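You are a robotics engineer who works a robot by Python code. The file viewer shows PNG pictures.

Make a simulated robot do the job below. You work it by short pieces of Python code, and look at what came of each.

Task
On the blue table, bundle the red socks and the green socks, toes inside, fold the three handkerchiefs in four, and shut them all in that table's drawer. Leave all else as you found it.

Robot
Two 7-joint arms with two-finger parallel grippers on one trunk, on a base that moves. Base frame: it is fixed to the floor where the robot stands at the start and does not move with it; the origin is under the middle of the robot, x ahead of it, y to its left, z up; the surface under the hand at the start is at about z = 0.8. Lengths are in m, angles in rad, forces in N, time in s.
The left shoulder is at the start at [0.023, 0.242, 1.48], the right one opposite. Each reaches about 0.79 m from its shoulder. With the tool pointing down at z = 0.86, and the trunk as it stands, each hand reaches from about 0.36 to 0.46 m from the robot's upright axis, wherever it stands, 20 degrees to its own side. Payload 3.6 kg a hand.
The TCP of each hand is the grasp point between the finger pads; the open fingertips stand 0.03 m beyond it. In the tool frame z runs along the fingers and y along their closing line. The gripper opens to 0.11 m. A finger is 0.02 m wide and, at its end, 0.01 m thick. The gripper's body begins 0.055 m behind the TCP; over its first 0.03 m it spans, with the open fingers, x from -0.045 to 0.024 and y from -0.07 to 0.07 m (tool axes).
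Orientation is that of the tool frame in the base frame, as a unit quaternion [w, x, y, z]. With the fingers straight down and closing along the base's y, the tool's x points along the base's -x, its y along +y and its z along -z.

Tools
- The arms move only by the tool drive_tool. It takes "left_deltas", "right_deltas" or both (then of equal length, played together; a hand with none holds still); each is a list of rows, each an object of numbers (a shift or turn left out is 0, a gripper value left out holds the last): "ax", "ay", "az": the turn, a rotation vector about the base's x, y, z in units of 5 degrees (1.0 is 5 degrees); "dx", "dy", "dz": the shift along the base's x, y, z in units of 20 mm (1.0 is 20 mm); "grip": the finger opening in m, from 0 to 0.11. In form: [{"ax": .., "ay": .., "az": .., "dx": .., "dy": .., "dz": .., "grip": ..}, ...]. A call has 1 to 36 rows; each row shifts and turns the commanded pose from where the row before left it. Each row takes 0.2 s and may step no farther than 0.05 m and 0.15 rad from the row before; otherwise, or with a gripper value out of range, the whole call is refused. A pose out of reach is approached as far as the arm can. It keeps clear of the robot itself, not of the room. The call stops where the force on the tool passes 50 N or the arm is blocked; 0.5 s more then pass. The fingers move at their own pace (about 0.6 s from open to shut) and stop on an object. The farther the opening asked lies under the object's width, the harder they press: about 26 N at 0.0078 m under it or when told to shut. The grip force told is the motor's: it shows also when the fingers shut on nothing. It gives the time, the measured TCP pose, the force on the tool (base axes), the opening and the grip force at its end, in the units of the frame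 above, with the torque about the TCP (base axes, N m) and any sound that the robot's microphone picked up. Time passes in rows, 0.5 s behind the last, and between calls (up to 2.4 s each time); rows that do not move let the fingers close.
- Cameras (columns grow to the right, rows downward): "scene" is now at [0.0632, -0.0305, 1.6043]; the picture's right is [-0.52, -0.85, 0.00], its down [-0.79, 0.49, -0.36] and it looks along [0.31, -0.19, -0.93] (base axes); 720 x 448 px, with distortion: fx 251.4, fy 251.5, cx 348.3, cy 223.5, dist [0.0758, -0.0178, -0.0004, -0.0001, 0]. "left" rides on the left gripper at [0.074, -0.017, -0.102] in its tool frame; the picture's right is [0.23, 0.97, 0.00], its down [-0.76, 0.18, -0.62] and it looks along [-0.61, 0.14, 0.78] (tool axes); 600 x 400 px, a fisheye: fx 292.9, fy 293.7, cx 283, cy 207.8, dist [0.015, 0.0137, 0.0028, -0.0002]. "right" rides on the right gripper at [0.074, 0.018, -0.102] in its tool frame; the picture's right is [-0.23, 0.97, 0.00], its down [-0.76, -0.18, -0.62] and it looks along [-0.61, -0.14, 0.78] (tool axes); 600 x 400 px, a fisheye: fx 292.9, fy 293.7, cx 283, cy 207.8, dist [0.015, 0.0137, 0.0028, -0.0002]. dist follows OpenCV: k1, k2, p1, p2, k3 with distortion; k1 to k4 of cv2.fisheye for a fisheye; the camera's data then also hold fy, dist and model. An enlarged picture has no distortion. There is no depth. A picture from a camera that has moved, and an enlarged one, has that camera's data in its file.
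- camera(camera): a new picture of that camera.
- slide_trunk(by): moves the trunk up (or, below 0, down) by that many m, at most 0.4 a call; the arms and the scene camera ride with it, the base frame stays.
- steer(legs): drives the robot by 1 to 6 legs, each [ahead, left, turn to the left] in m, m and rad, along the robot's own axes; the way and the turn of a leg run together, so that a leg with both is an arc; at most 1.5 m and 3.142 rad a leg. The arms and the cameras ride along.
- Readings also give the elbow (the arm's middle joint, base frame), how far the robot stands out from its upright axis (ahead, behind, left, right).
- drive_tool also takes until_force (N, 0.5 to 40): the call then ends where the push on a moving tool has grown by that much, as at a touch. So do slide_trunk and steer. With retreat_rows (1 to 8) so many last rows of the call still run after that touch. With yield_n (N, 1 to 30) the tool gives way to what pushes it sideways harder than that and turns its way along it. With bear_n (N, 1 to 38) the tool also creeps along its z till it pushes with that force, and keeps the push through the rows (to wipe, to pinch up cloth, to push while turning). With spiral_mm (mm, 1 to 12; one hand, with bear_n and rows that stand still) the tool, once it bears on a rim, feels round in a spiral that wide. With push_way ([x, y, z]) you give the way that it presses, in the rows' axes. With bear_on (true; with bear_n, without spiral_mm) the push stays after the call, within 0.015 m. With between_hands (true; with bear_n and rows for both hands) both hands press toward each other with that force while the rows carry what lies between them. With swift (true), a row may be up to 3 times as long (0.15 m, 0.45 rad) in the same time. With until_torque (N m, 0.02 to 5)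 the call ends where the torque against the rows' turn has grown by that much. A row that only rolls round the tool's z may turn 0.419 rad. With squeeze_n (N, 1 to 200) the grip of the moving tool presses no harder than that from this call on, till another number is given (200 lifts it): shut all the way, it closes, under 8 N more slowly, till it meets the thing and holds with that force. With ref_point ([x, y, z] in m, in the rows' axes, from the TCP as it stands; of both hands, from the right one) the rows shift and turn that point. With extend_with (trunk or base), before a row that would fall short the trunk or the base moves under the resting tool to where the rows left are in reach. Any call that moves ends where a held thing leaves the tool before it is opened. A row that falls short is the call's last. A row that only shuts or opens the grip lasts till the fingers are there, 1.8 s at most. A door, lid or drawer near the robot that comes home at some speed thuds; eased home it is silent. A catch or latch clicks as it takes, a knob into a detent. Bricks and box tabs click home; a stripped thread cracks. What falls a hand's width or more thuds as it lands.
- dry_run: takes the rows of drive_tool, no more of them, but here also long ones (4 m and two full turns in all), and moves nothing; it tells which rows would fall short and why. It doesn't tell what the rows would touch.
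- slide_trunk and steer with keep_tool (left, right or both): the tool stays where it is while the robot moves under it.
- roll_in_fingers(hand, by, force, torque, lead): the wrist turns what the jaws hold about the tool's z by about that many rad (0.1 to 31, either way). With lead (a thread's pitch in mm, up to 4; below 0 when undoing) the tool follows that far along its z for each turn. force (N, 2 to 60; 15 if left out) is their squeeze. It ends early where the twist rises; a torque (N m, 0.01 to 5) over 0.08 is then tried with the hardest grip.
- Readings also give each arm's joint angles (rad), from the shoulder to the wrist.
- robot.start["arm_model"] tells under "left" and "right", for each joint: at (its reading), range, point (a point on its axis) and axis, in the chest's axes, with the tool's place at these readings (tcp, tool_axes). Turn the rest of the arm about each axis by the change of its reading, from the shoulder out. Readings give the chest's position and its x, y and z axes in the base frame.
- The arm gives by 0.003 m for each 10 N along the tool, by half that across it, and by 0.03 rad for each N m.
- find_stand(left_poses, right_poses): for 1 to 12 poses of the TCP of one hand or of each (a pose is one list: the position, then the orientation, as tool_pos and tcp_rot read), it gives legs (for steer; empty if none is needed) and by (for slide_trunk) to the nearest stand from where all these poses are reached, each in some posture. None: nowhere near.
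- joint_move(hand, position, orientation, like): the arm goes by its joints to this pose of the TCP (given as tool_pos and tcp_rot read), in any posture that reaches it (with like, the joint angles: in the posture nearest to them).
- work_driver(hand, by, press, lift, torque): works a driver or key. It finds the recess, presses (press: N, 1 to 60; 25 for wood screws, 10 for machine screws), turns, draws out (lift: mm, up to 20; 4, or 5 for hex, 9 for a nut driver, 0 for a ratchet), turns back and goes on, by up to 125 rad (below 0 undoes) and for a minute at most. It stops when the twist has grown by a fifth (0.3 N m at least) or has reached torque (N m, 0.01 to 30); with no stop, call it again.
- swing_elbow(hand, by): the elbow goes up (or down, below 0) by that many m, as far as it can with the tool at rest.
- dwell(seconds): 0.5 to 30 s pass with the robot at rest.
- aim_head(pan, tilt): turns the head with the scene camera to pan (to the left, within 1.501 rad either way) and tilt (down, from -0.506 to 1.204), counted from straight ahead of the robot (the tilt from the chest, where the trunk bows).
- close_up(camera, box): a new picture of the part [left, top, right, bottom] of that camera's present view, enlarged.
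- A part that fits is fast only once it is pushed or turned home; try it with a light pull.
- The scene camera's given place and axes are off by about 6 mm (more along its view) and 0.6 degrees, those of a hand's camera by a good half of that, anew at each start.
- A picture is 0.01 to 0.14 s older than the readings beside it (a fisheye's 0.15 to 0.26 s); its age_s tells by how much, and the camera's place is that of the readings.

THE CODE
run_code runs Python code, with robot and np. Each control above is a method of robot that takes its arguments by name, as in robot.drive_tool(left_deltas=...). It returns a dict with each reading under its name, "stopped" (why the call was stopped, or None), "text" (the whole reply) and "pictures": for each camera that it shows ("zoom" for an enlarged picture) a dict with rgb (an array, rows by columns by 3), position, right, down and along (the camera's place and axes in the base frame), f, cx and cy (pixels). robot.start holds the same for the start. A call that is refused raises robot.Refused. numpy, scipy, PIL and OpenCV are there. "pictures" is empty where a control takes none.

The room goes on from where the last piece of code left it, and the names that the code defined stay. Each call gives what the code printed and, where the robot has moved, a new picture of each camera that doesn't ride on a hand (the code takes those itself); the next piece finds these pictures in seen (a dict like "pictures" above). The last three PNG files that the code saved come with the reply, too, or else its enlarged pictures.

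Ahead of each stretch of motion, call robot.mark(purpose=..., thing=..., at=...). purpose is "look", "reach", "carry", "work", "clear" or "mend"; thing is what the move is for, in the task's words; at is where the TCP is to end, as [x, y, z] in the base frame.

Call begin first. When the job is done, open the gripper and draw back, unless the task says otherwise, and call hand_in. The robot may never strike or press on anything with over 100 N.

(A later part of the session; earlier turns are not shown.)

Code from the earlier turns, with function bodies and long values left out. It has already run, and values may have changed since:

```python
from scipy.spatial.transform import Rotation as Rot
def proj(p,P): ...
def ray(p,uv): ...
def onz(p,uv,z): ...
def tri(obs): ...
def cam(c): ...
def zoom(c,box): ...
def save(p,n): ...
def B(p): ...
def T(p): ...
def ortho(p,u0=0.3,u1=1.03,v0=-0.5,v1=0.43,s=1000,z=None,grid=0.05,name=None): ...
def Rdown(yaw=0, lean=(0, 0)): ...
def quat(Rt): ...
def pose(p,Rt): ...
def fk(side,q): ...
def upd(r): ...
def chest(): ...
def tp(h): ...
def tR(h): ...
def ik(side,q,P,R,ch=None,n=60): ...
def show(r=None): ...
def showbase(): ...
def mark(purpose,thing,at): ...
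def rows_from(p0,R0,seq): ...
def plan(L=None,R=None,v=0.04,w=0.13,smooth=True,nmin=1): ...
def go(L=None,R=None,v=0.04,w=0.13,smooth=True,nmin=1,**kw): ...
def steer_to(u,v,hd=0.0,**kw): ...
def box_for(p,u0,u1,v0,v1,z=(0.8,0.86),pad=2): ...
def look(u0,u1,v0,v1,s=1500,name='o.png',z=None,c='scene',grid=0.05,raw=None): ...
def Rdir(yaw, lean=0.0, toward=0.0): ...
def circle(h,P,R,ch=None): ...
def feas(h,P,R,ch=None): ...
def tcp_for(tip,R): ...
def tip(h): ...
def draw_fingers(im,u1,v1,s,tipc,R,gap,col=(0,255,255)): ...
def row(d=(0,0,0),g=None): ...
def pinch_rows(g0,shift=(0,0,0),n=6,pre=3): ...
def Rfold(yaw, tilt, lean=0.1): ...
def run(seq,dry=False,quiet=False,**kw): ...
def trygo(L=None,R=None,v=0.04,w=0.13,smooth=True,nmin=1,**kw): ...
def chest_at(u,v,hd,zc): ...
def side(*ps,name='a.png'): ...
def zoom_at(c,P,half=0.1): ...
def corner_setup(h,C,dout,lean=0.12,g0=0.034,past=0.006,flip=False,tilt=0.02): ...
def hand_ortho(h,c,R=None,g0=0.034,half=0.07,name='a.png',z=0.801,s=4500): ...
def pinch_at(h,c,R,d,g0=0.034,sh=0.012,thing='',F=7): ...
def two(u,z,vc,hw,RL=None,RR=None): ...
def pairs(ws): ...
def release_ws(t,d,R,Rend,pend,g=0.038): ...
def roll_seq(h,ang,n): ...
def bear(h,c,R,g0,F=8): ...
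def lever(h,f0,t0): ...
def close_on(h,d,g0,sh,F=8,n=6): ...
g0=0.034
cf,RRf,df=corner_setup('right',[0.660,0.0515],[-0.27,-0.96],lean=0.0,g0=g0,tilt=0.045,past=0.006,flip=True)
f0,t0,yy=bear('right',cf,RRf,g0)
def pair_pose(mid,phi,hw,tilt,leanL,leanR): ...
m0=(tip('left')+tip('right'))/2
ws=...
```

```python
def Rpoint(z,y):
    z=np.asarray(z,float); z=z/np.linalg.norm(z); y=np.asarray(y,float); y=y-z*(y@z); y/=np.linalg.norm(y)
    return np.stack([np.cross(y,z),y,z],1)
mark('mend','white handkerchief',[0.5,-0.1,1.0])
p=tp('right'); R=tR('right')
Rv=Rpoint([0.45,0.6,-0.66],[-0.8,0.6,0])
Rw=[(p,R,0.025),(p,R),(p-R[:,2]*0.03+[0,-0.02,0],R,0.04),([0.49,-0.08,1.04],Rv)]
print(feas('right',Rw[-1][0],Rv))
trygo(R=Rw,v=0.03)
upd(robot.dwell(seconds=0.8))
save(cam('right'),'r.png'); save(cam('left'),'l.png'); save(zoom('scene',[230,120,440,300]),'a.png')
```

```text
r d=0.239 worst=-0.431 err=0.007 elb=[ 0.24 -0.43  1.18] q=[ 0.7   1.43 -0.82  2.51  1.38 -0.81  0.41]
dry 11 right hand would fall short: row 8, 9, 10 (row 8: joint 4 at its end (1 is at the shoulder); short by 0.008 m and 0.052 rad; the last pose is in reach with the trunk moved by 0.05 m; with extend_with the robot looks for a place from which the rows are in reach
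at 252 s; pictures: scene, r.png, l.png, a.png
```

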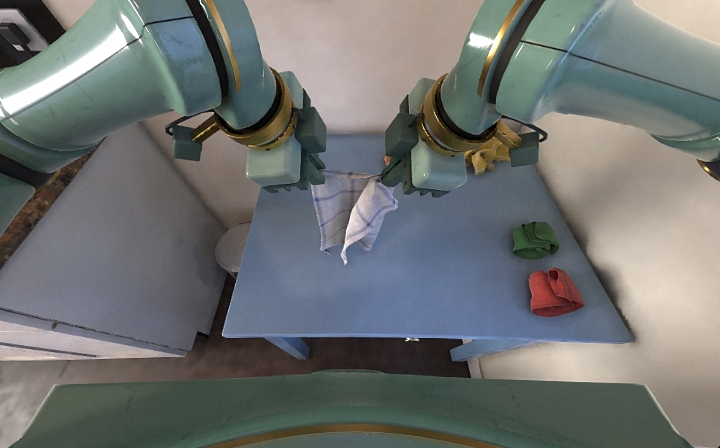

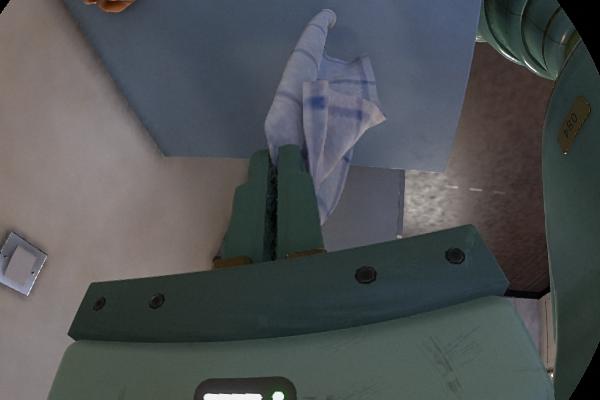

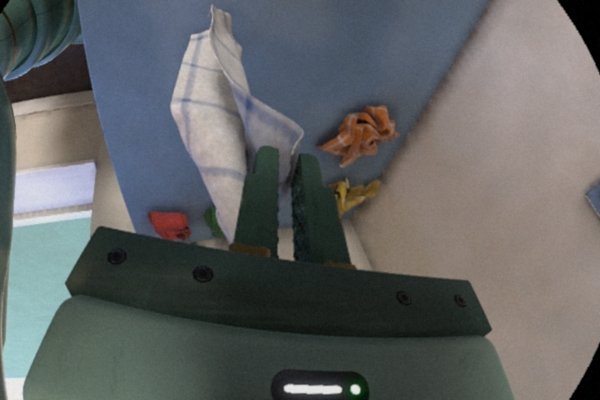

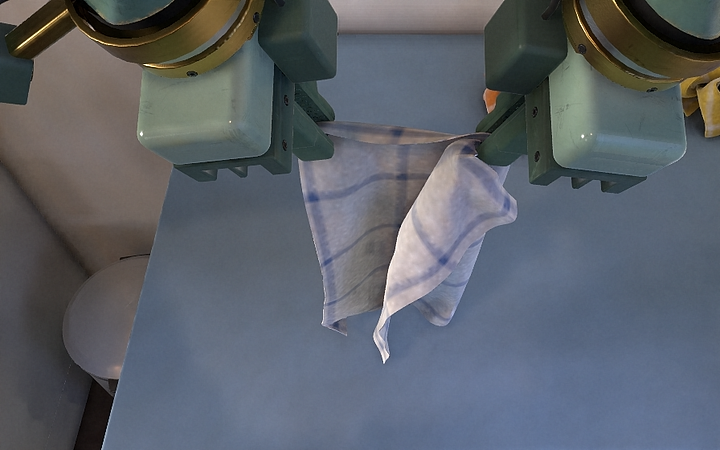

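```python
def wallcheck(seq):
    if 'right' not in seq: return 0
    return min(circle('right',P,R)[1] for P,R,g in seq['right'])
def trygo(L=None,R=None,v=0.04,w=0.13,smooth=True,nmin=1,lim=-0.372,**kw):
    s=plan(L,R,v,w,smooth,nmin); wc=wallcheck(s)
    if wc<lim: print('WALL RISK',wc); return None
    r=run(s,dry=True)
    if 'every row' in r['text']: return run(s,**kw)
    return None
p=tp('right'); R=tR('right'); pl=tp('left')
Rv=Rpoint([0.5,0.45,-0.74],[-0.67,0.74,0])
RLu=Rfold(-1.571,0.7,0.27)
Rw=[(p,R,0.025),(p,R),(p-R[:,2]*0.02+[0.02,-0.025,0],R,0.04),([0.63,0.0,1.02],Rv)]
Lw=[(None,),(None,),(pl+[0.02,0.02,0.02],),(tcp_for([0.66,0.22,1.19],RLu),RLu)]
print(feas('right',Rw[-1][0],Rv))
r=trygo(L=Lw,R=Rw,v=0.025)
if r: upd(robot.dwell(seconds=0.8))
save(cam('right'),'r.png'); save(cam('left'),'l.png'); save(zoom('scene',[230,60,440,260]),'a.png')
```

```text
r d=0.359 worst=-0.343 err=0.000 elb=[ 0.38 -0.32  1.09] q=[ 1.02  0.77 -0.98  2.06  1.32 -1.38  0.78]
dry 12 every row is in reach
left p [0.642  0.2286 1.212 ] z [ 0.62 -0.26 -0.74] y [0.76 0.01 0.64] F [0. 0. 0.] gap 0.0094 gf 25.9 elb [0.46  0.495 1.17 ] q [ 1.42  0.52 -0.79  2.01  1.77 -2.19  0.25]
right p [0.6302 0.0001 1.0186] z [ 0.5   0.44 -0.74] y [-0.67  0.74 -0.01] F [-0.6 -0.3  0.1] gap 0.0398 gf 0.0 elb [ 0.385 -0.321  1.088] q [ 1.02  0.76 -0.98  2.06  1.31 -1.4   0.78]
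at 257 s; pictures: scene, r.png, l.png, a.png
```

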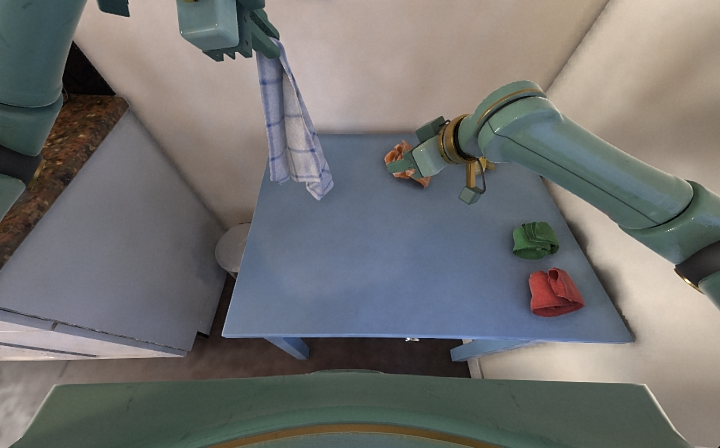

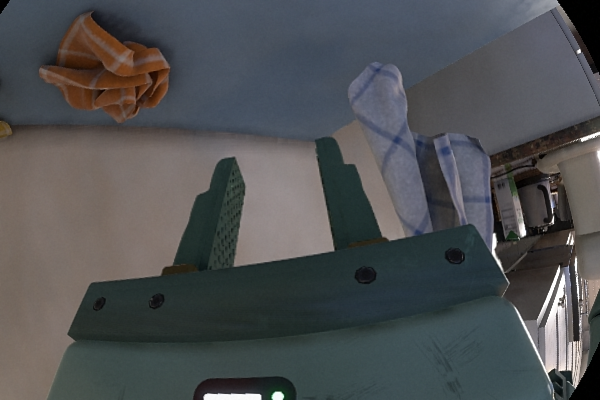

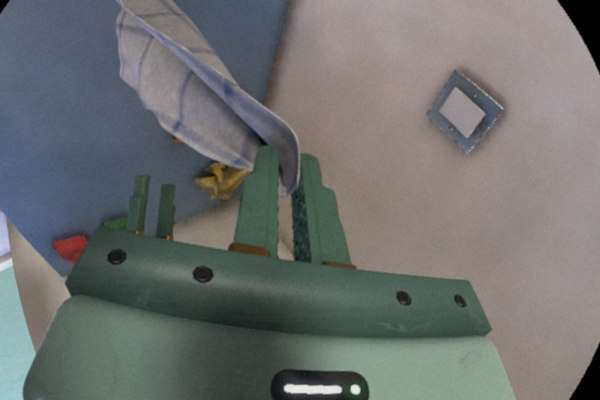

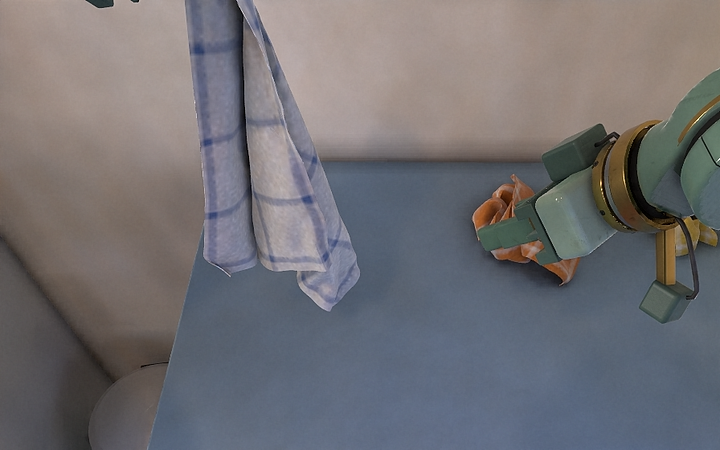

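```python
Sa=zoom('scene',[270,130,366,205]); Ra_=zoom('right',[380,90,520,230]); save(Sa,'a.png'); save(Ra_,'r.png')
La=zoom('left',[80,0,240,160]); save(La,'l.png')
```

```text
at 260 s; pictures: a.png, r.png, l.png
```

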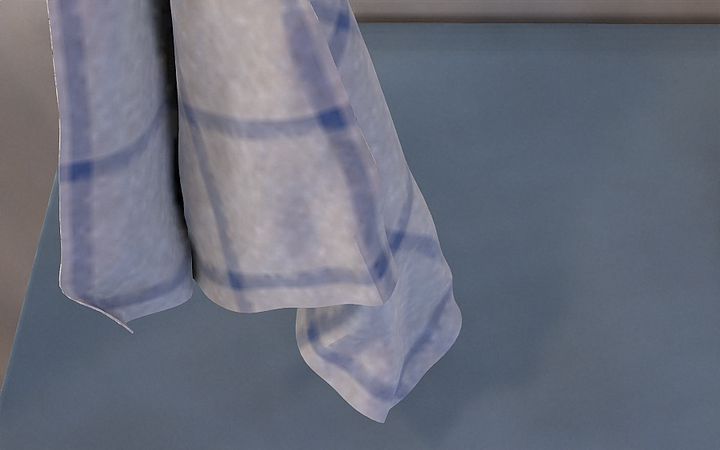

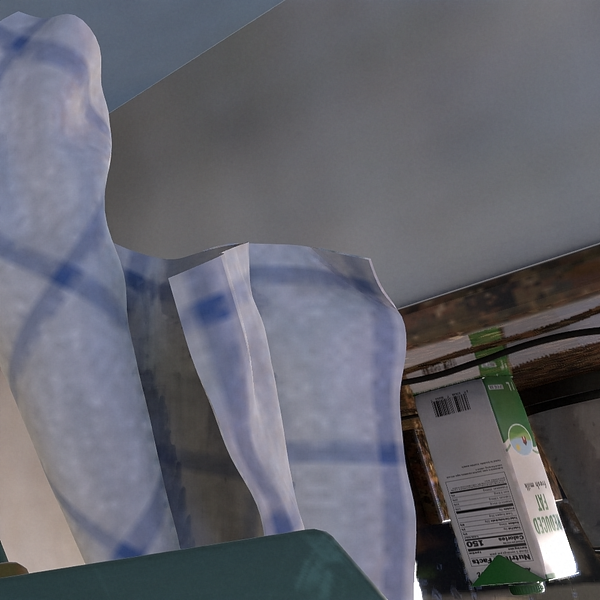

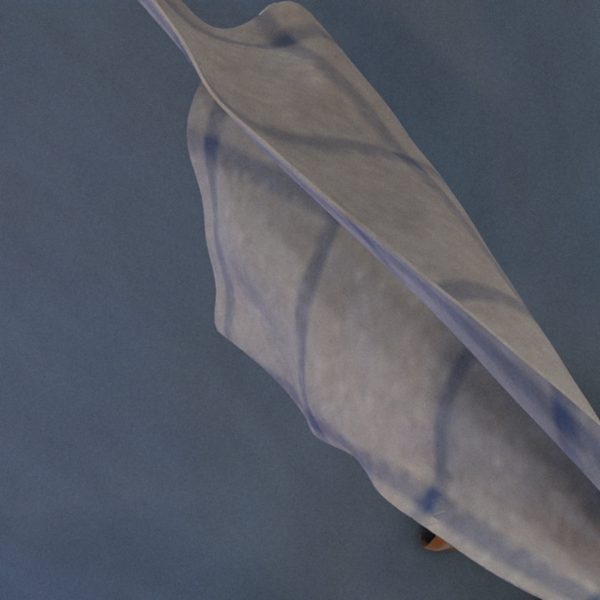

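```python
def tr3(nm,*obs):
    X,er=tri(list(obs)); X=T(X); print(nm,X,[list(e) for e in er]); return X
Pc=tr3('crease',(Sa,[384,303]),(Ra_,[248,243])); Pt=tr3('tip',(Sa,[396,277]),(Ra_,[169,278])); Ps=tr3('stripe',(Sa,[331,120]),(Ra_,[281,521]))
Pd=tr3('low',(Sa,[384,422]),(Ra_,[21,12])); PA=tr3('A',(Sa,[132,332]),(Ra_,[370,259]))
print(T(Ra_['position']), T(ray(Ra_,[248,243])))
```

```text
crease [0.6184 0.174  0.9653] [[np.float64(-0.4), np.float64(7.2)], [np.float64(-5.8), np.float64(8.6)]]
tip [0.6364 0.1707 0.9642] [[np.float64(0.2), np.float64(-3.0)], [np.float64(2.2), np.float64(-3.2)]]
stripe [0.6306 0.1845 1.0392] [[np.float64(0.2), np.float64(-1.3)], [np.float64(0.9), np.float64(-1.1)]]
low [0.6702 0.188  0.8397] [[np.float64(-0.4), np.float64(-5.3)], [np.float64(3.1), np.float64(-6.9)]]
A [0.6161 0.263  0.9564] [[np.float64(-0.1), np.float64(-0.4)], [np.float64(0.3), np.float64(-0.4)]]
[ 0.5264 -0.0691  1.045 ] [[ 0.3315  0.8947 -0.2995]]
at 260 s; pictures: none, as the robot has not moved
```

```python
sh=np.array([-0.06,0.0,0.0])
Pg=np.array([0.620,0.186,0.980])+sh
Rg=Rpoint([-0.55,0.83,-0.08],[-0.83,-0.55,0]); print(Rg[:,0])
Rm=Rpoint([0.1,0.9,-0.42],[-1,0.1,0])
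Rw=[([0.63,0.05,1.0],Rm,0.036),(tcp_for(Pg-Rg[:,2]*0.06,Rg),Rg)]
pl=tp('left'); Lw=[(pl+sh*0.6,),(pl+sh,)]
for w in Rw: print(feas('right',w[0],w[1]))
r=trygo(L=Lw,R=Rw,v=0.025)
if r: upd(robot.dwell(seconds=0.6))
Sa=zoom_at('scene',Pg,0.07); Ra_=zoom('right',[190,40,390,240]); save(Sa,'a.png'); save(Ra_,'r.png')
```

```text
[ 0.0442 -0.0668 -0.9968]
r d=0.450 worst=-0.323 err=0.000 elb=[ 0.38 -0.29  1.05] q=[ 0.87  0.64 -0.85  1.65  2.11 -1.11 -0.67]
r d=0.580 worst=-0.166 err=0.000 elb=[ 0.44 -0.14  1.05] q=[ 1.02  0.11 -0.73  0.75  2.86 -2.2  -0.89]
dry 13 every row is in reach
left p [0.5818 0.229  1.212 ] z [ 0.62 -0.26 -0.74] y [0.77 0.   0.64] F [ 0.2 -0.5 -0.2] gap 0.0094 gf 26.1 elb [0.45  0.521 1.194] q [ 1.5   0.61 -0.87  2.23  1.91 -2.21  0.48]
right p [0.61   0.1118 0.9877] z [-0.55  0.83 -0.07] y [-0.83 -0.55  0.  ] F [-0.4 -0.2  0.8] gap 0.0359 gf 0.0 elb [ 0.444 -0.136  1.049] q [ 1.02  0.1  -0.72  0.74  2.87 -2.22 -0.88]
at 264 s; pictures: scene, a.png, r.png
```

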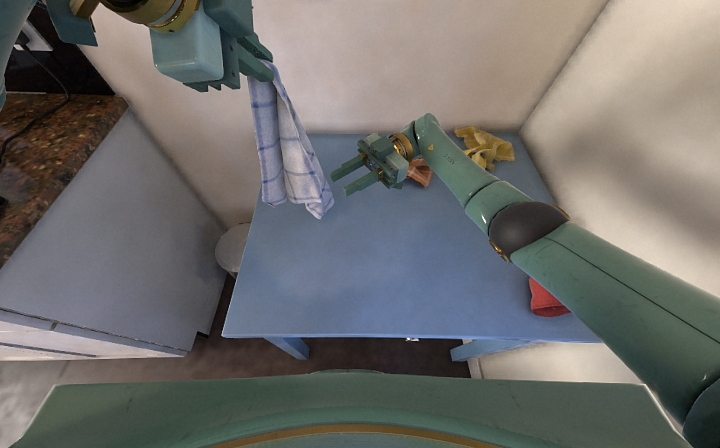

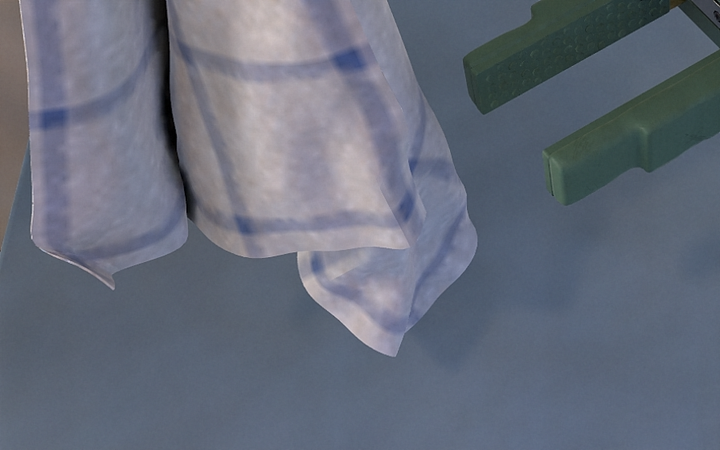

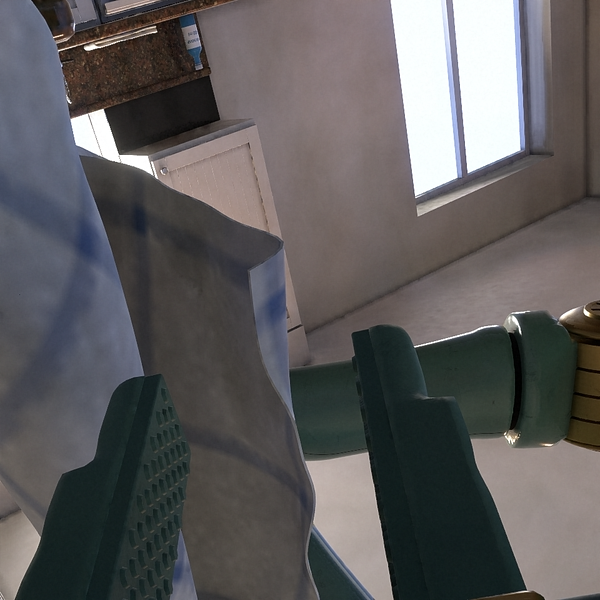

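```python
def tr3(nm,*obs):
    X,er=tri(list(obs)); X=T(X); print(nm,X,[np.round(e,1).tolist() for e in er]); return X
Pc=tr3('crease',(Sa,[409,248]),(Ra_,[282,241])); Pt=tr3('tip',(Sa,[426,215]),(Ra_,[248,270])); Pb=tr3('bottom stripe',(Sa,[243,225]),(Ra_,[137,215]))
R=tR('right')
for P in (Pc,Pt,Pb): print(R.T@(P-tip('right')))
print(proj(Sa,B([tip('right')+R[:,1]*0.018-R[:,0]*0.01,tip('right')-R[:,1]*0.018-R[:,0]*0.01])))
```

```text
crease [0.563  0.172  0.9667] [[-1.3, -4.7], [3.8, -5.5]]
tip [0.5757 0.1673 0.9681] [[-1.3, -6.1], [4.8, -7.5]]
bottom stripe [0.5763 0.2265 0.9604] [[-0.7, -3.3], [1.8, -3.5]]
[0.0149 0.0057 0.0478]
[ 0.0143 -0.0022  0.0367]
[ 0.0181 -0.0356  0.0861]
[[549.9379 146.4661]
 [487.5418  73.6214]]
at 264 s; pictures: none, as the robot has not moved
```

```python
R=tR('right'); t=tip('right')+R[:,2]*0.061+R[:,1]*(-0.001)+R[:,0]*0.001
Rg2=Rpoint([-0.45,0.89,-0.08],[-0.89,-0.45,0])
mark('reach','white handkerchief',tcp_for(t,Rg2))
r=trygo(R=[(tcp_for(t,Rg2),Rg2,0.03)],v=0.014)
Sa=zoom_at('scene',t,0.06); Ra_=zoom('right',[190,60,390,260]); save(Sa,'a.png'); save(Ra_,'r.png')
```

```text
dry 5 every row is in reach
left p [0.582  0.2292 1.2118] z [ 0.63 -0.27 -0.73] y [0.76 0.   0.65] F [ 0.3 -0.5 -0.5] gap 0.0094 gf 25.2 elb [0.45  0.521 1.193] q [ 1.5   0.61 -0.87  2.23  1.9  -2.21  0.48]
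right p [0.5743 0.1613 0.9818] z [-0.44  0.89 -0.08] y [-0.89 -0.45 -0.  ] F [-0.5 -0.4 -0.1] gap 0.0299 gf 0.1 elb [ 0.398 -0.135  0.996] q [ 0.79  0.09 -0.6   1.13  2.51 -1.88 -0.87]
at 266 s; pictures: scene, a.png, r.png
```

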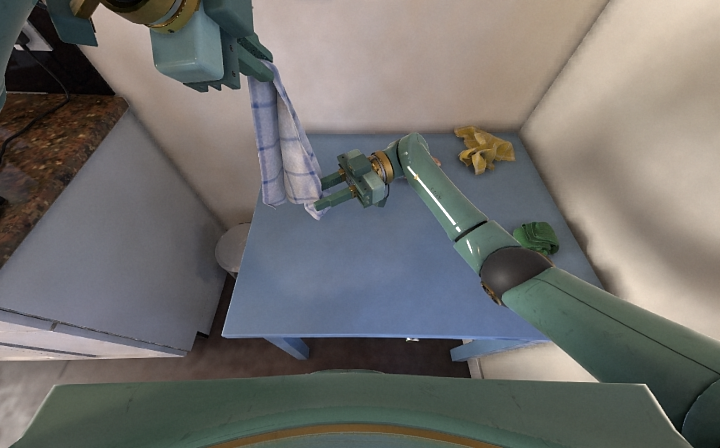

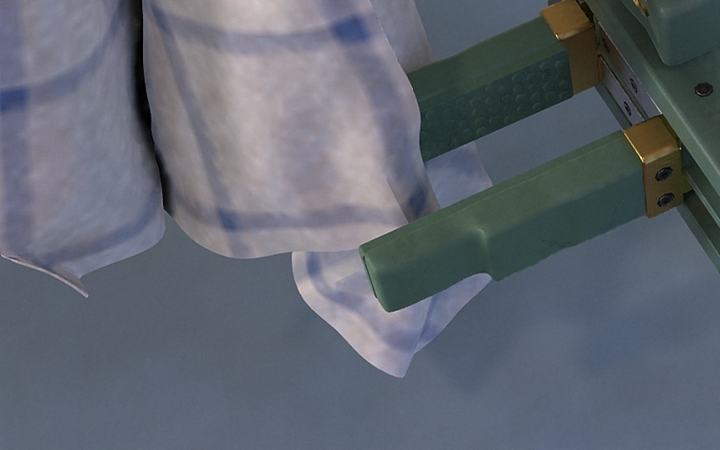

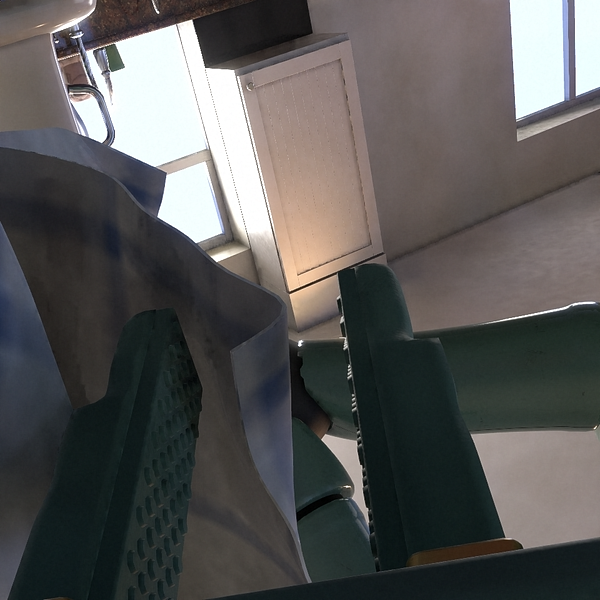

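```python
mark('work','white handkerchief',tp('right'))
z=tR('right')[:,2]
r=upd(robot.drive_tool(right_deltas=[row(z*0.002,0.022),row(z*0.002,0.014),row(g=0.0),row(),row()])); show(r)
Sa=zoom_at('scene',tip('right'),0.06); Ra_=zoom('right',[190,60,390,260]); save(Sa,'a.png'); save(Ra_,'r.png')
print(np.linalg.norm(tip('left')-tip('right')))
```

```text
left p [0.5818 0.2292 1.2119] z [ 0.63 -0.27 -0.73] y [0.76 0.   0.65] F [ 0.3 -0.5 -0.2] gap 0.0094 gf 25.0 elb [0.45  0.521 1.193] q [ 1.5   0.61 -0.87  2.23  1.9  -2.21  0.48]
right p [0.5723 0.1643 0.982 ] z [-0.45  0.89 -0.08] y [-0.89 -0.45 -0.  ] F [-0.6  0.1  0.3] gap 0.0018 gf 26.1 elb [ 0.397 -0.134  0.995] q [ 0.78  0.08 -0.6   1.14  2.5  -1.87 -0.87]
0.216566625498679
at 268 s; pictures: scene, a.png, r.png
```

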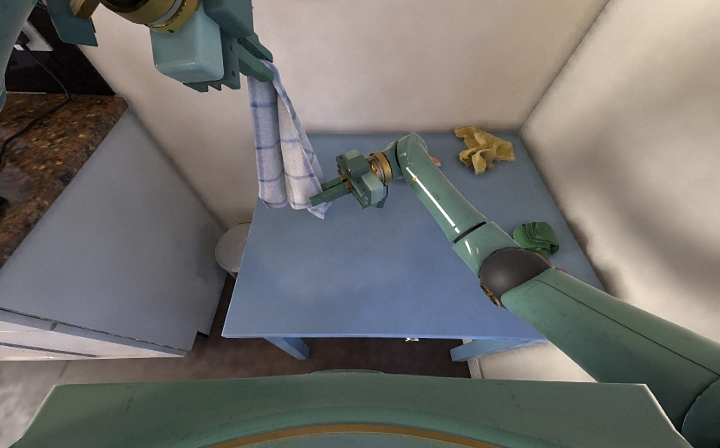

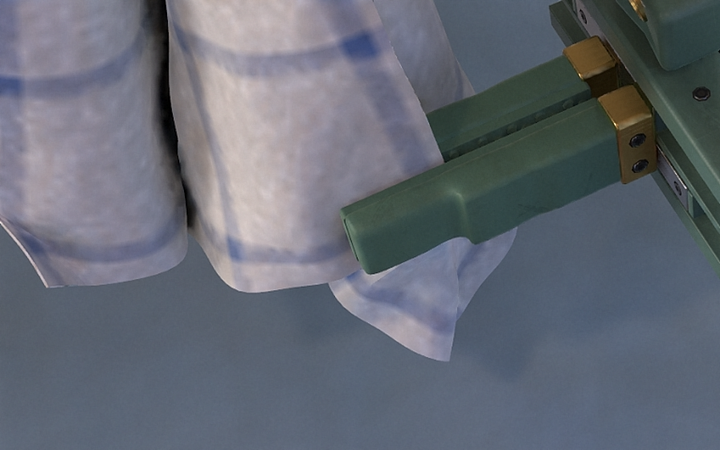

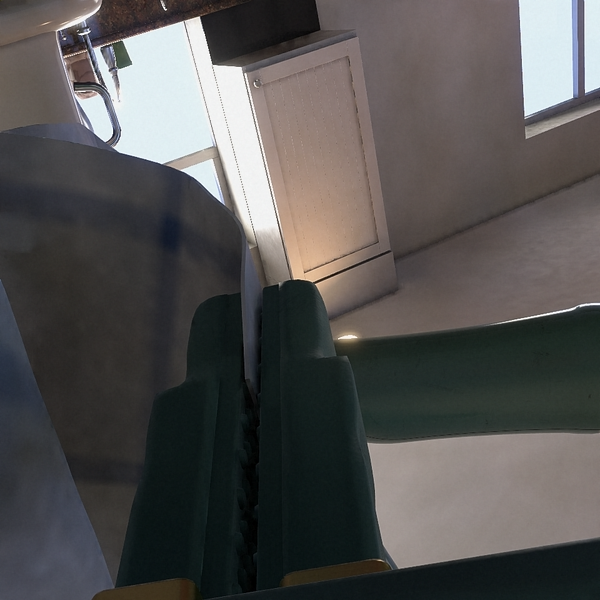

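```python
vc=0.12; hw=0.117
def slerp(R0,R1,s): return Rot.from_rotvec(Rot.from_matrix(R1@R0.T).as_rotvec()*s).as_matrix()@R0
wE=pair_pose([0.50,vc,1.09],-1.571,hw,0.25,0.3,0.35)
tl0,tr0=tip('left'),tip('right'); m0=(tl0+tr0)/2; e0=(tl0-tr0); n0=np.linalg.norm(e0); e0/=n0
ws=[]
for s_ in np.linspace(0,1,7)[1:]:
    e=e0*(1-s_)+np.array([0,1,0.])*s_; e/=np.linalg.norm(e); m=m0+(np.array([0.50,vc,1.09])-m0)*s_+[0,0,0.03*np.sin(np.pi*s_)]; hh=n0/2+(hw-n0/2)*s_**2
    RL_=slerp(tR('left'),wE[0][1],s_); RR_=slerp(tR('right'),wE[1][1],s_)
    ws.append(((tcp_for(m+e*hh,RL_),RL_),(tcp_for(m-e*hh,RR_),RR_)))
mark('work','white handkerchief',ws[-1][1][0])
r=trygo(**pairs(ws),v=0.025,w=0.11)
side(cam('left'),cam('right'),name='l.png'); save(zoom('scene',[210,100,510,310]),'a.png')
```

```text
dry 12 every row is in reach
left p [0.4922 0.2452 1.1175] z [ 0.24 -0.3  -0.93] y [0.97 0.   0.25] F [ 0.1 -2.4  0.4] gap 0.0094 gf 25.8 elb [0.416 0.56  1.168] q [ 1.38  0.77 -0.94  2.38  2.19 -2.09  0.6 ]
right p [ 0.4931 -0.0075  1.1174] z [ 0.23  0.34 -0.91] y [-0.97 -0.   -0.24] F [-0.5  2.  -0.2] gap 0.0018 gf 26.4 elb [ 0.412 -0.331  1.165] q [ 1.36  0.8  -0.93  2.38  2.15 -2.01  0.53]
at 272 s; pictures: scene, l.png, a.png
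```

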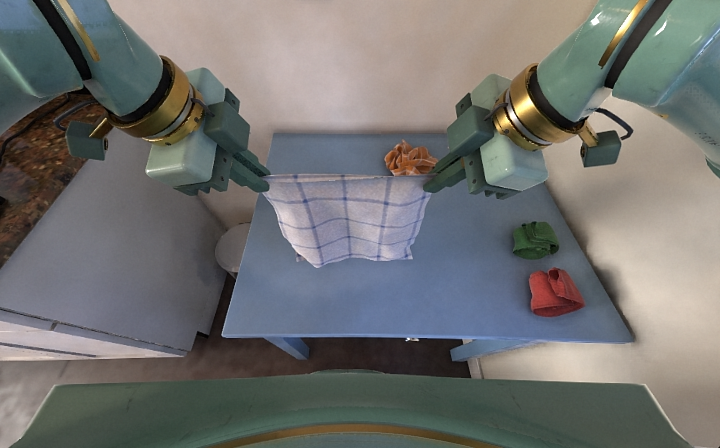

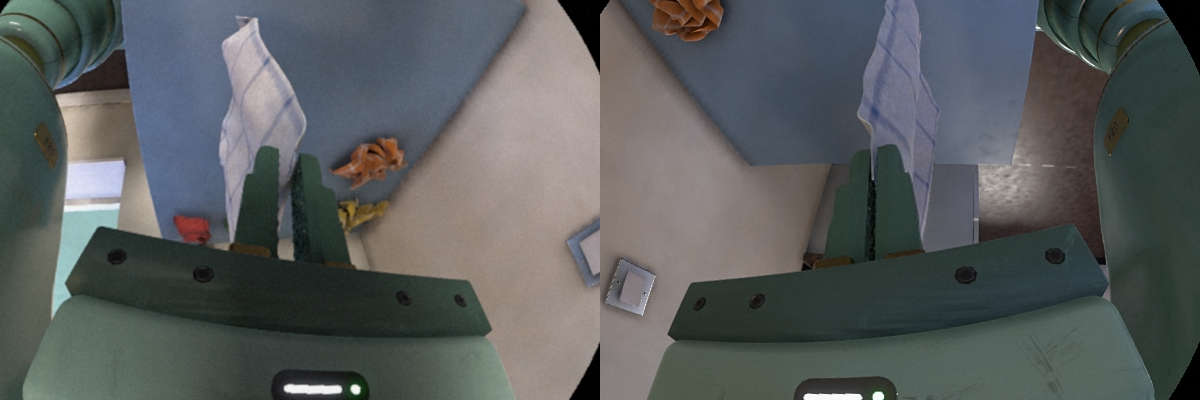

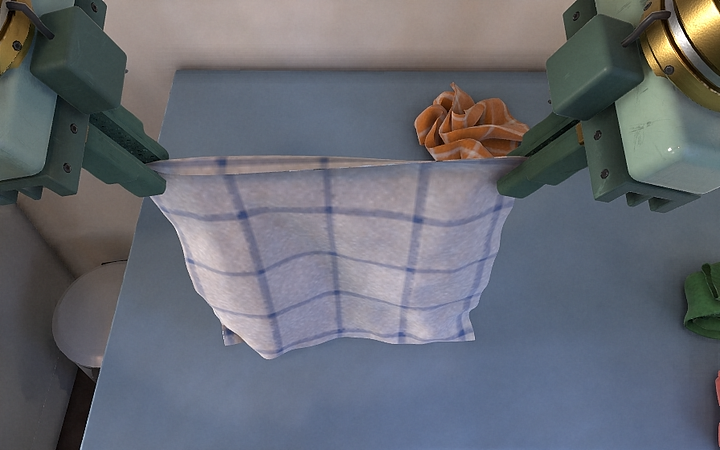

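```python
hw=0.1155
def pp(u,z,tilt=0.3,v=None): return pair_pose([u,vc if v is None else v,z],-1.571,hw,tilt,0.3,0.35)
ws=[pp(0.48,1.078,0.2),pp(0.495,1.055,0.2),pp(0.58,0.99),pp(0.68,0.91)]
mark('work','white handkerchief',ws[-1][0][0])
r=trygo(**pairs(ws),v=[0.01,0.014,0.02,0.02])
H1=look(0.42,0.80,-0.08,0.32,2000,'a.png',z=0.801)
```

```text
dry 18 every row is in reach
left p [0.6719 0.2453 0.937 ] z [ 0.28 -0.29 -0.91] y [ 0.96 -0.    0.3 ] F [-0.2 -1.  -0.1] gap 0.0094 gf 26.3 elb [0.404 0.484 1.04 ] q [ 0.92  0.48 -0.82  1.64  1.45 -1.76 -0.29]
right p [ 0.6713 -0.0055  0.9372] z [ 0.28  0.34 -0.9 ] y [-0.95 -0.   -0.3 ] F [-0.1  0.4  0.1] gap 0.0018 gf 25.4 elb [ 0.405 -0.256  1.045] q [ 0.93  0.51 -0.84  1.64  1.47 -1.68 -0.32]
at 276 s; pictures: scene, a.png
```

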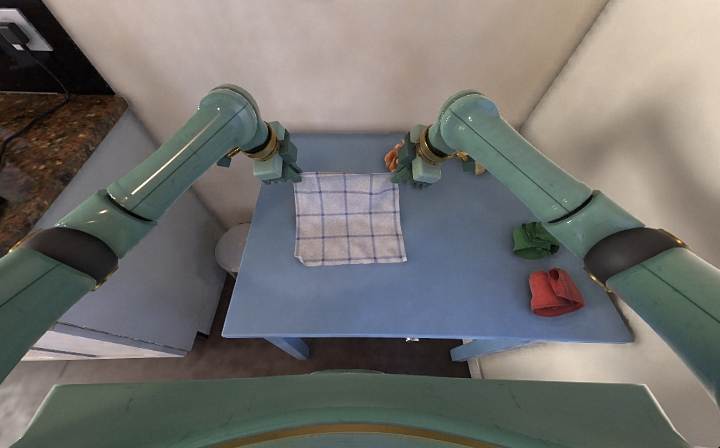

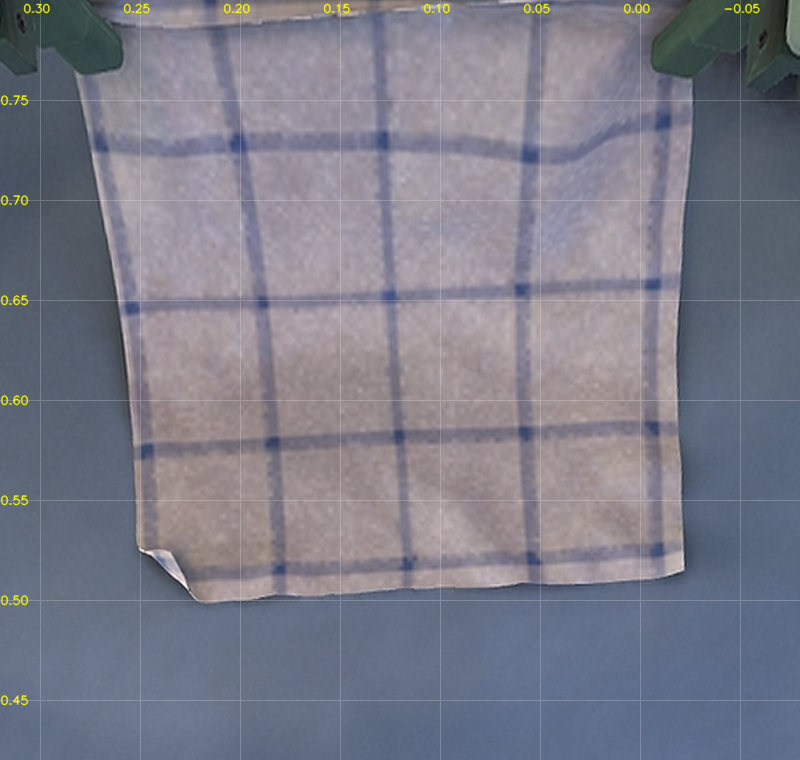

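```python
def pq(u,z,tilt,phi=-1.571,v=0.115): return pair_pose([u,v,z],phi,hw,tilt,0.3,0.35)
ws=[pq(0.635,0.895,0.4,-1.55,0.118),pq(0.58,0.865,0.55,-1.51),pq(0.538,0.828,0.7,-1.49)]
mark('work','white handkerchief',ws[-1][0][0])
r=trygo(**pairs(ws),v=[0.02,0.02,0.015])
H1=look(0.44,0.70,-0.08,0.32,2200,'a.png',z=0.803)
side(zoom('left',[130,10,470,240]),zoom('right',[110,10,450,240]),name='l.png')
```

```text
dry 12 every row is in reach
left p [0.5088 0.2372 0.8507] z [ 0.64 -0.24 -0.73] y [0.76 0.07 0.65] F [ 0.2 -1.  -0.3] gap 0.0094 gf 25.9 elb [0.243 0.534 0.971] q [ 0.28  0.67 -0.94  2.22  0.39 -1.38 -0.04]
right p [ 0.5295 -0.0116  0.8493] z [ 0.57  0.39 -0.72] y [-0.76 -0.05 -0.64] F [-0.   0.1  0. ] gap 0.0018 gf 25.8 elb [ 0.247 -0.319  0.987] q [ 0.29  0.74 -0.84  2.15  0.58 -1.1  -0.39]
at 279 s; pictures: scene, a.png, l.png
```

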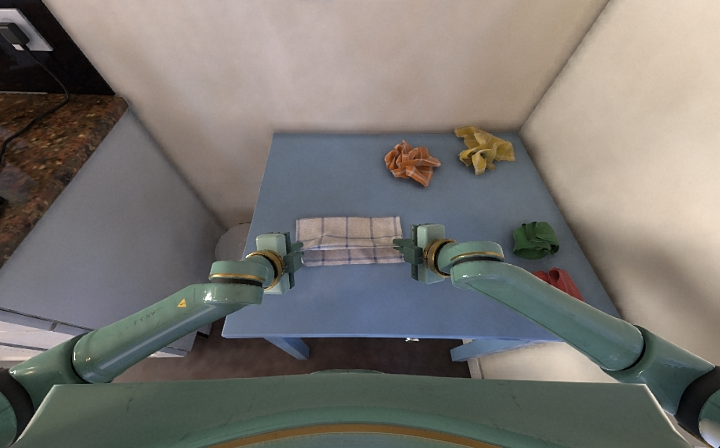

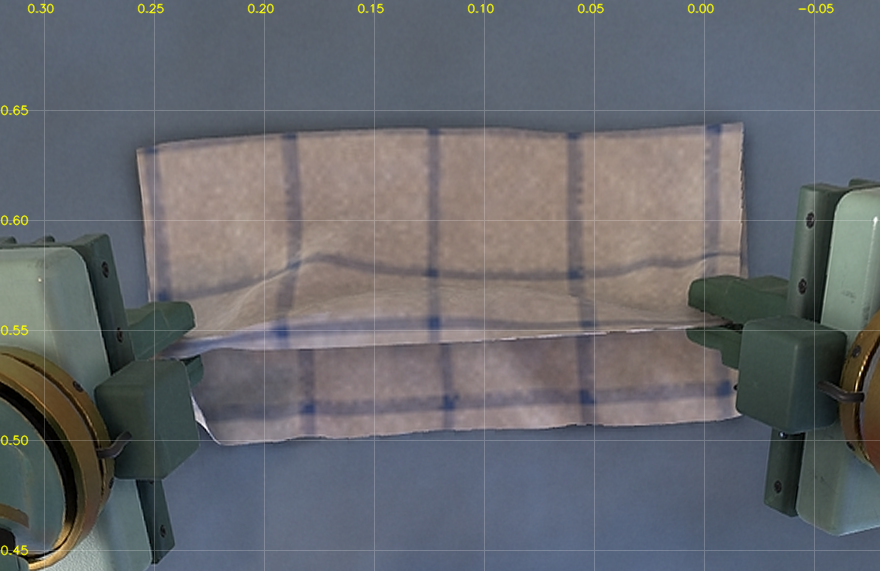

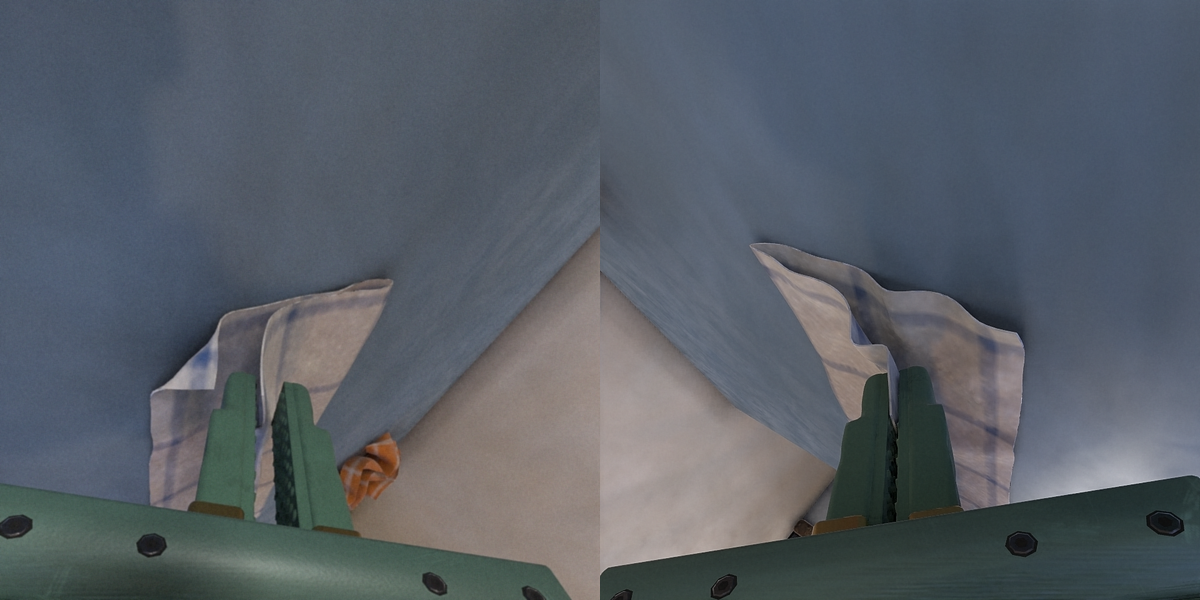

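```python
tl=tip('left')+[-0.001,0,0]; tr=tip('right')+[-0.002,0,0]; tl[2]=0.817; tr[2]=0.815
RLe,RRe=tR('left'),tR('right')
go(L=[(tcp_for(tl,RLe),)],R=[(tcp_for(tr,RRe),)],v=0.007,quiet=True)
def release_ws(t,d,R,Rend,pend,g=0.038,g1=0.012):
    return [(tcp_for(t+d*0.002+[0,0,0.003],R),R,g1),(tcp_for(t+d*0.003+[0,0,0.003],R),),(tcp_for(t+d*0.03+[0,0,0.007],R),),(tcp_for(t+d*0.045+[0,0,0.028],R),R,g),(pend,Rend)]
mark('clear','white handkerchief',[0.53,0.30,0.93])
dl=np.array([-0.95,0.3,0]); dr=np.array([-0.95,-0.3,0])
r=trygo(L=release_ws(tl,dl,RLe,Rfold(-1.3,0.25,0.25),[0.52,0.30,0.92],g1=0.018),R=release_ws(tr,dr,RRe,Rfold(1.0,-0.25,0.15),[0.52,-0.05,0.92]),v=[0.01,0.002,0.014,0.025,0.03])
H1=look(0.44,0.70,-0.08,0.32,2200,'a.png',z=0.803)
side(zoom('left',[30,10,470,240]),zoom('right',[110,10,550,240]),name='l.png')
```

```text
dry 13 every row is in reach
left p [0.5208 0.3002 0.92  ] z [ 0.29 -0.17 -0.94] y [0.94 0.25 0.25] F [0.1 0.2 0.2] gap 0.0375 gf 0.1 elb [0.301 0.555 1.01 ] q [ 0.53  0.74 -0.7   2.26  1.4  -2.    0.31]
right p [ 0.52   -0.0497  0.92  ] z [ 0.29 -0.   -0.96] y [-0.82  0.52 -0.25] F [-0.5 -0.3 -0.1] gap 0.0377 gf 0.1 elb [ 0.311 -0.254  0.969] q [ 0.49  0.49 -0.66  2.24  1.5  -2.56  0.89]
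at 282 s; pictures: scene, a.png, l.png
```

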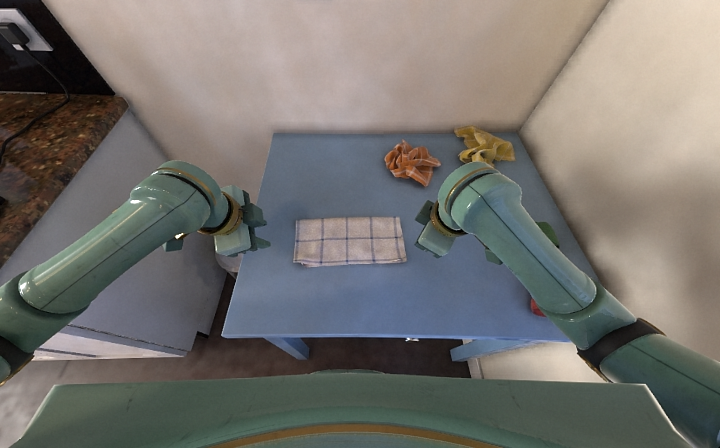

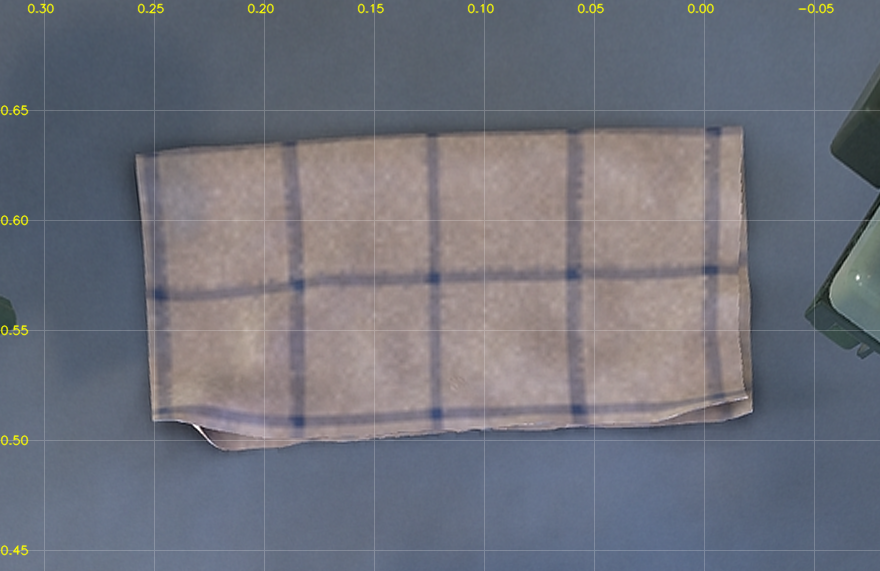

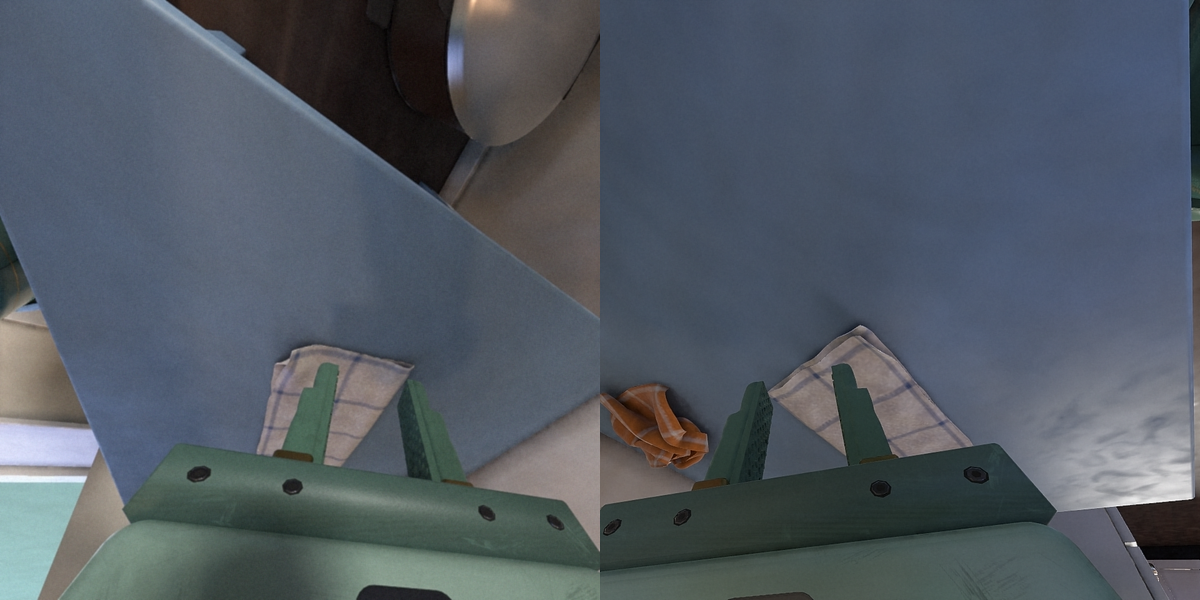

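```python
g0=0.042
cl,RL,dl=corner_setup('left',[0.499,0.247],[-0.74,0.67],lean=0.0,g0=g0,tilt=0.045,past=0.005)
g1=0.038
cr,RR,dr=corner_setup('right',[0.629,0.254],[0.66,0.75],lean=0.0,g0=g1,tilt=0.045,past=0.006)
print(RR[:,1],RL[:,1])
tl0=np.array([0.499,0.247,0.81])-dl*0.033; tr0=np.array([0.629,0.254,0.803])-dr*0.028
def second_fold(tl0,tr0,tl1,tr1,yl0,yr0,endL=0.45,endR=0.35,h=0.085):
    ws=[]
    for s_ in (0.18,0.36,0.55,0.75,0.9,1.0):
        a=(1-np.cos(np.pi*s_))/2; z=h*np.sin(np.pi*s_)**0.9 if s_<1 else 0
        RL_=Rdir(yl0-1.571*a,0.6,-0.4+(0.4+endL)*a); RR_=Rdir(yr0+1.571*a,endR*a,2.0)
        ws.append(((tcp_for(tl0+(tl1-tl0)*a+[0,0,z],RL_),RL_),(tcp_for(tr0+(tr1-tr0)*a+[0,0,z],RR_),RR_)))
    return ws
yl0=np.arctan2(-RL[0,1],RL[1,1]); yr0=np.arctan2(-RR[0,1],RR[1,1]); print(yl0,yr0)
tl1=np.array([0.533,0.0,0.818]); tr1=np.array([0.620,0.0,0.818])
RLl=Rdir(yl0,0.6,-0.4)
ws=second_fold(tl0,tr0,tl1,tr1,yl0,yr0)
pre=[((tcp_for(cl+[0,0,0.03],RL),RL),([0.58,0.0,0.93],Rdir(1.8))),((tcp_for(cl,RL),RL),([0.6,0.02,0.93],RR)),((tcp_for(tl0,RLl),RLl),(None,)),((None,),(tcp_for(cr+[0,0,0.04],RR),RR)),((None,),(tcp_for(cr,RR),RR))]
s=plan(**pairs(pre+ws),v=0.05,w=0.15); print(len(s['left']))
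def dry_ws(ws):
    seq={'left':[],'right':[]}; cur={h:(tp(h),tR(h)) for h in seq}
    for w in ws:
        for h,wp in zip(('left','right'),w):
            wp=list(wp)+[None,None]; cur[h]=(cur[h][0] if wp[0] is None else np.asarray(wp[0],float),cur[h][1] if wp[1] is None else wp[1]); seq[h].append((*cur[h],None))
    r=robot.dry_run(**{h+'_deltas':rows_from(tp(h),tR(h),s) for h,s in seq.items()}); print(r['text']); print('wall',wallcheck(seq))
dry_ws(pre+ws)
```

```text
[-0.66  -0.75   0.045] [-0.7405  0.6705 -0.045 ]
0.8350028272629033 2.4199378027250322
46
right hand would fall short: row 4, 5 (row 4: joint 2 at its end (1 is at the shoulder); short by 0.01 m and 0.0 rad; another posture of the arm reaches the last pose; with extend_with the robot looks for a place from which the rows are in reach)
wall -0.26037292287610736
at 282 s; pictures: scene
```

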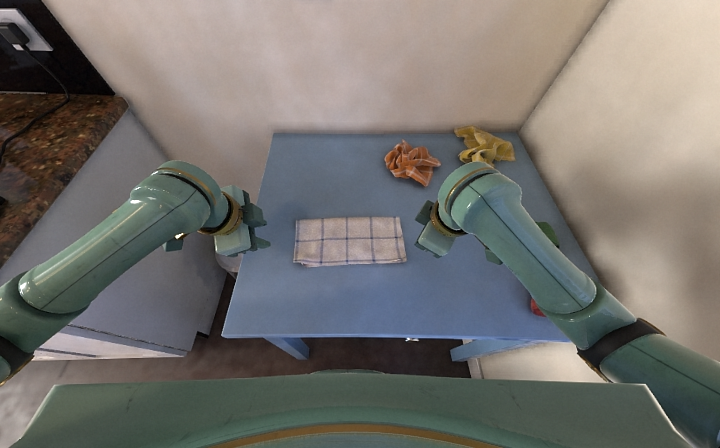

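```python
def shifted(ws,d):
    return [tuple(((None if w[0] is None else np.asarray(w[0])+d),)+tuple(w[1:]) for w in pr) for pr in ws]
for d in ([0,-0.03,0],[0,-0.045,0],[0.015,-0.045,0]):
    print(d); dry_ws(shifted(pre+ws,np.array(d)))
```

```text
[0, -0.03, 0]
left hand would fall short: row 11 (row 11: joint 2 at its end (1 is at the shoulder); short by 0.02 m and 0.035 rad; no clear posture reaches the last pose from here; it does with the base 0.0 m ahead and -0.1 to the left and the trunk moved by -0.15; it does with the tool turned by [-0.401, -0.209, -0.279] rad about the base axes; with extend_with the robot looks for a place from which the rows are in reach)
wall -0.28385333081210806
[0, -0.045, 0]
left hand would fall short: row 10, 11 (row 10: the arm would meet the robot's body; short by 0.028 m and 0.14 rad; no clear posture reaches the last pose from here; it does with the base -0.071 m ahead and -0.071 to the left and the trunk moved by -0.3; it does with the tool turned by [-0.401, -0.209, -0.279] rad about the base axes; with extend_with the robot looks for a place from which the rows are in reach)
wall -0.294946637463229
[0.015, -0.045, 0]
left hand would fall short: row 10, 11 (row 10: joint 2 at its end (1 is at the shoulder); short by 0.013 m and 0.052 rad; no clear posture reaches the last pose from here; it does with the base -0.071 m ahead and -0.071 to the left and the trunk moved by -0.3; it does with the tool turned by [-0.401, -0.209, -0.279] rad about the base axes; with extend_with the robot looks for a place from which the rows are in reach)
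wall -0.28853719235496367
at 282 s; pictures: scene
```

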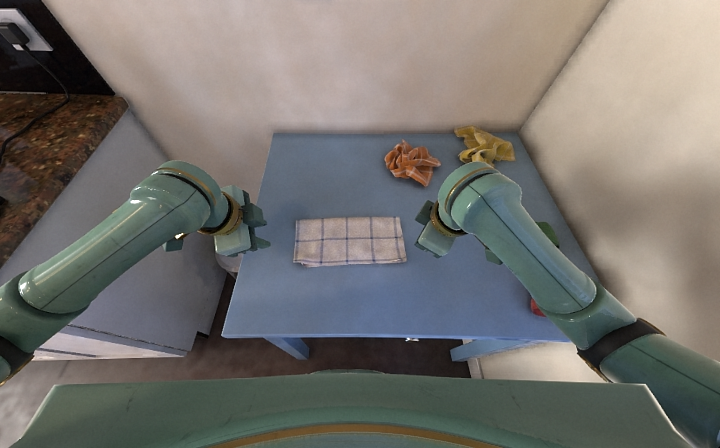

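```python
for endL in (0.15,0.0):
  ws=second_fold(tl0,tr0,tl1,tr1,yl0,yr0,endL=endL)
  rel=[((tcp_for(tl1+[-0.03,-0.025,0.015],ws[-1][0][1]),),(tcp_for(tr1+[0.025,-0.025,0.015],ws[-1][1][1]),))]
  for d in ([0,-0.02,0],[0,-0.035,0]):
    print(endL,d); dry_ws(shifted(pre+ws+rel,np.array(d)))
```

```text
0.15 [0, -0.02, 0]
right hand would fall short: row 5 (row 5: joint 2 at its end (1 is at the shoulder); short by 0.011 m and 0.0 rad; another posture of the arm reaches the last pose; with extend_with the robot looks for a place from which the rows are in reach)
wall -0.2762116586162502
0.15 [0, -0.035, 0]
left hand would fall short: row 12 (row 12: the arm would meet the robot's body; short by 0.02 m and 0.0 rad; no clear posture reaches the last pose from here; it does with the base 0.0 m ahead and -0.1 to the left; it does with the tool turned by [-0.209, -0.105, -0.122] rad about the base axes; with extend_with the robot looks for a place from which the rows are in reach)
wall -0.2876012860862242
0.0 [0, -0.02, 0]
right hand would fall short: row 5 (row 5: joint 2 at its end (1 is at the shoulder); short by 0.011 m and 0.0 rad; another posture of the arm reaches the last pose; with extend_with the robot looks for a place from which the rows are in reach)
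wall -0.2762116586162502
0.0 [0, -0.035, 0]
every row is in reach
wall -0.2876012860862242
at 282 s; pictures: scene
```

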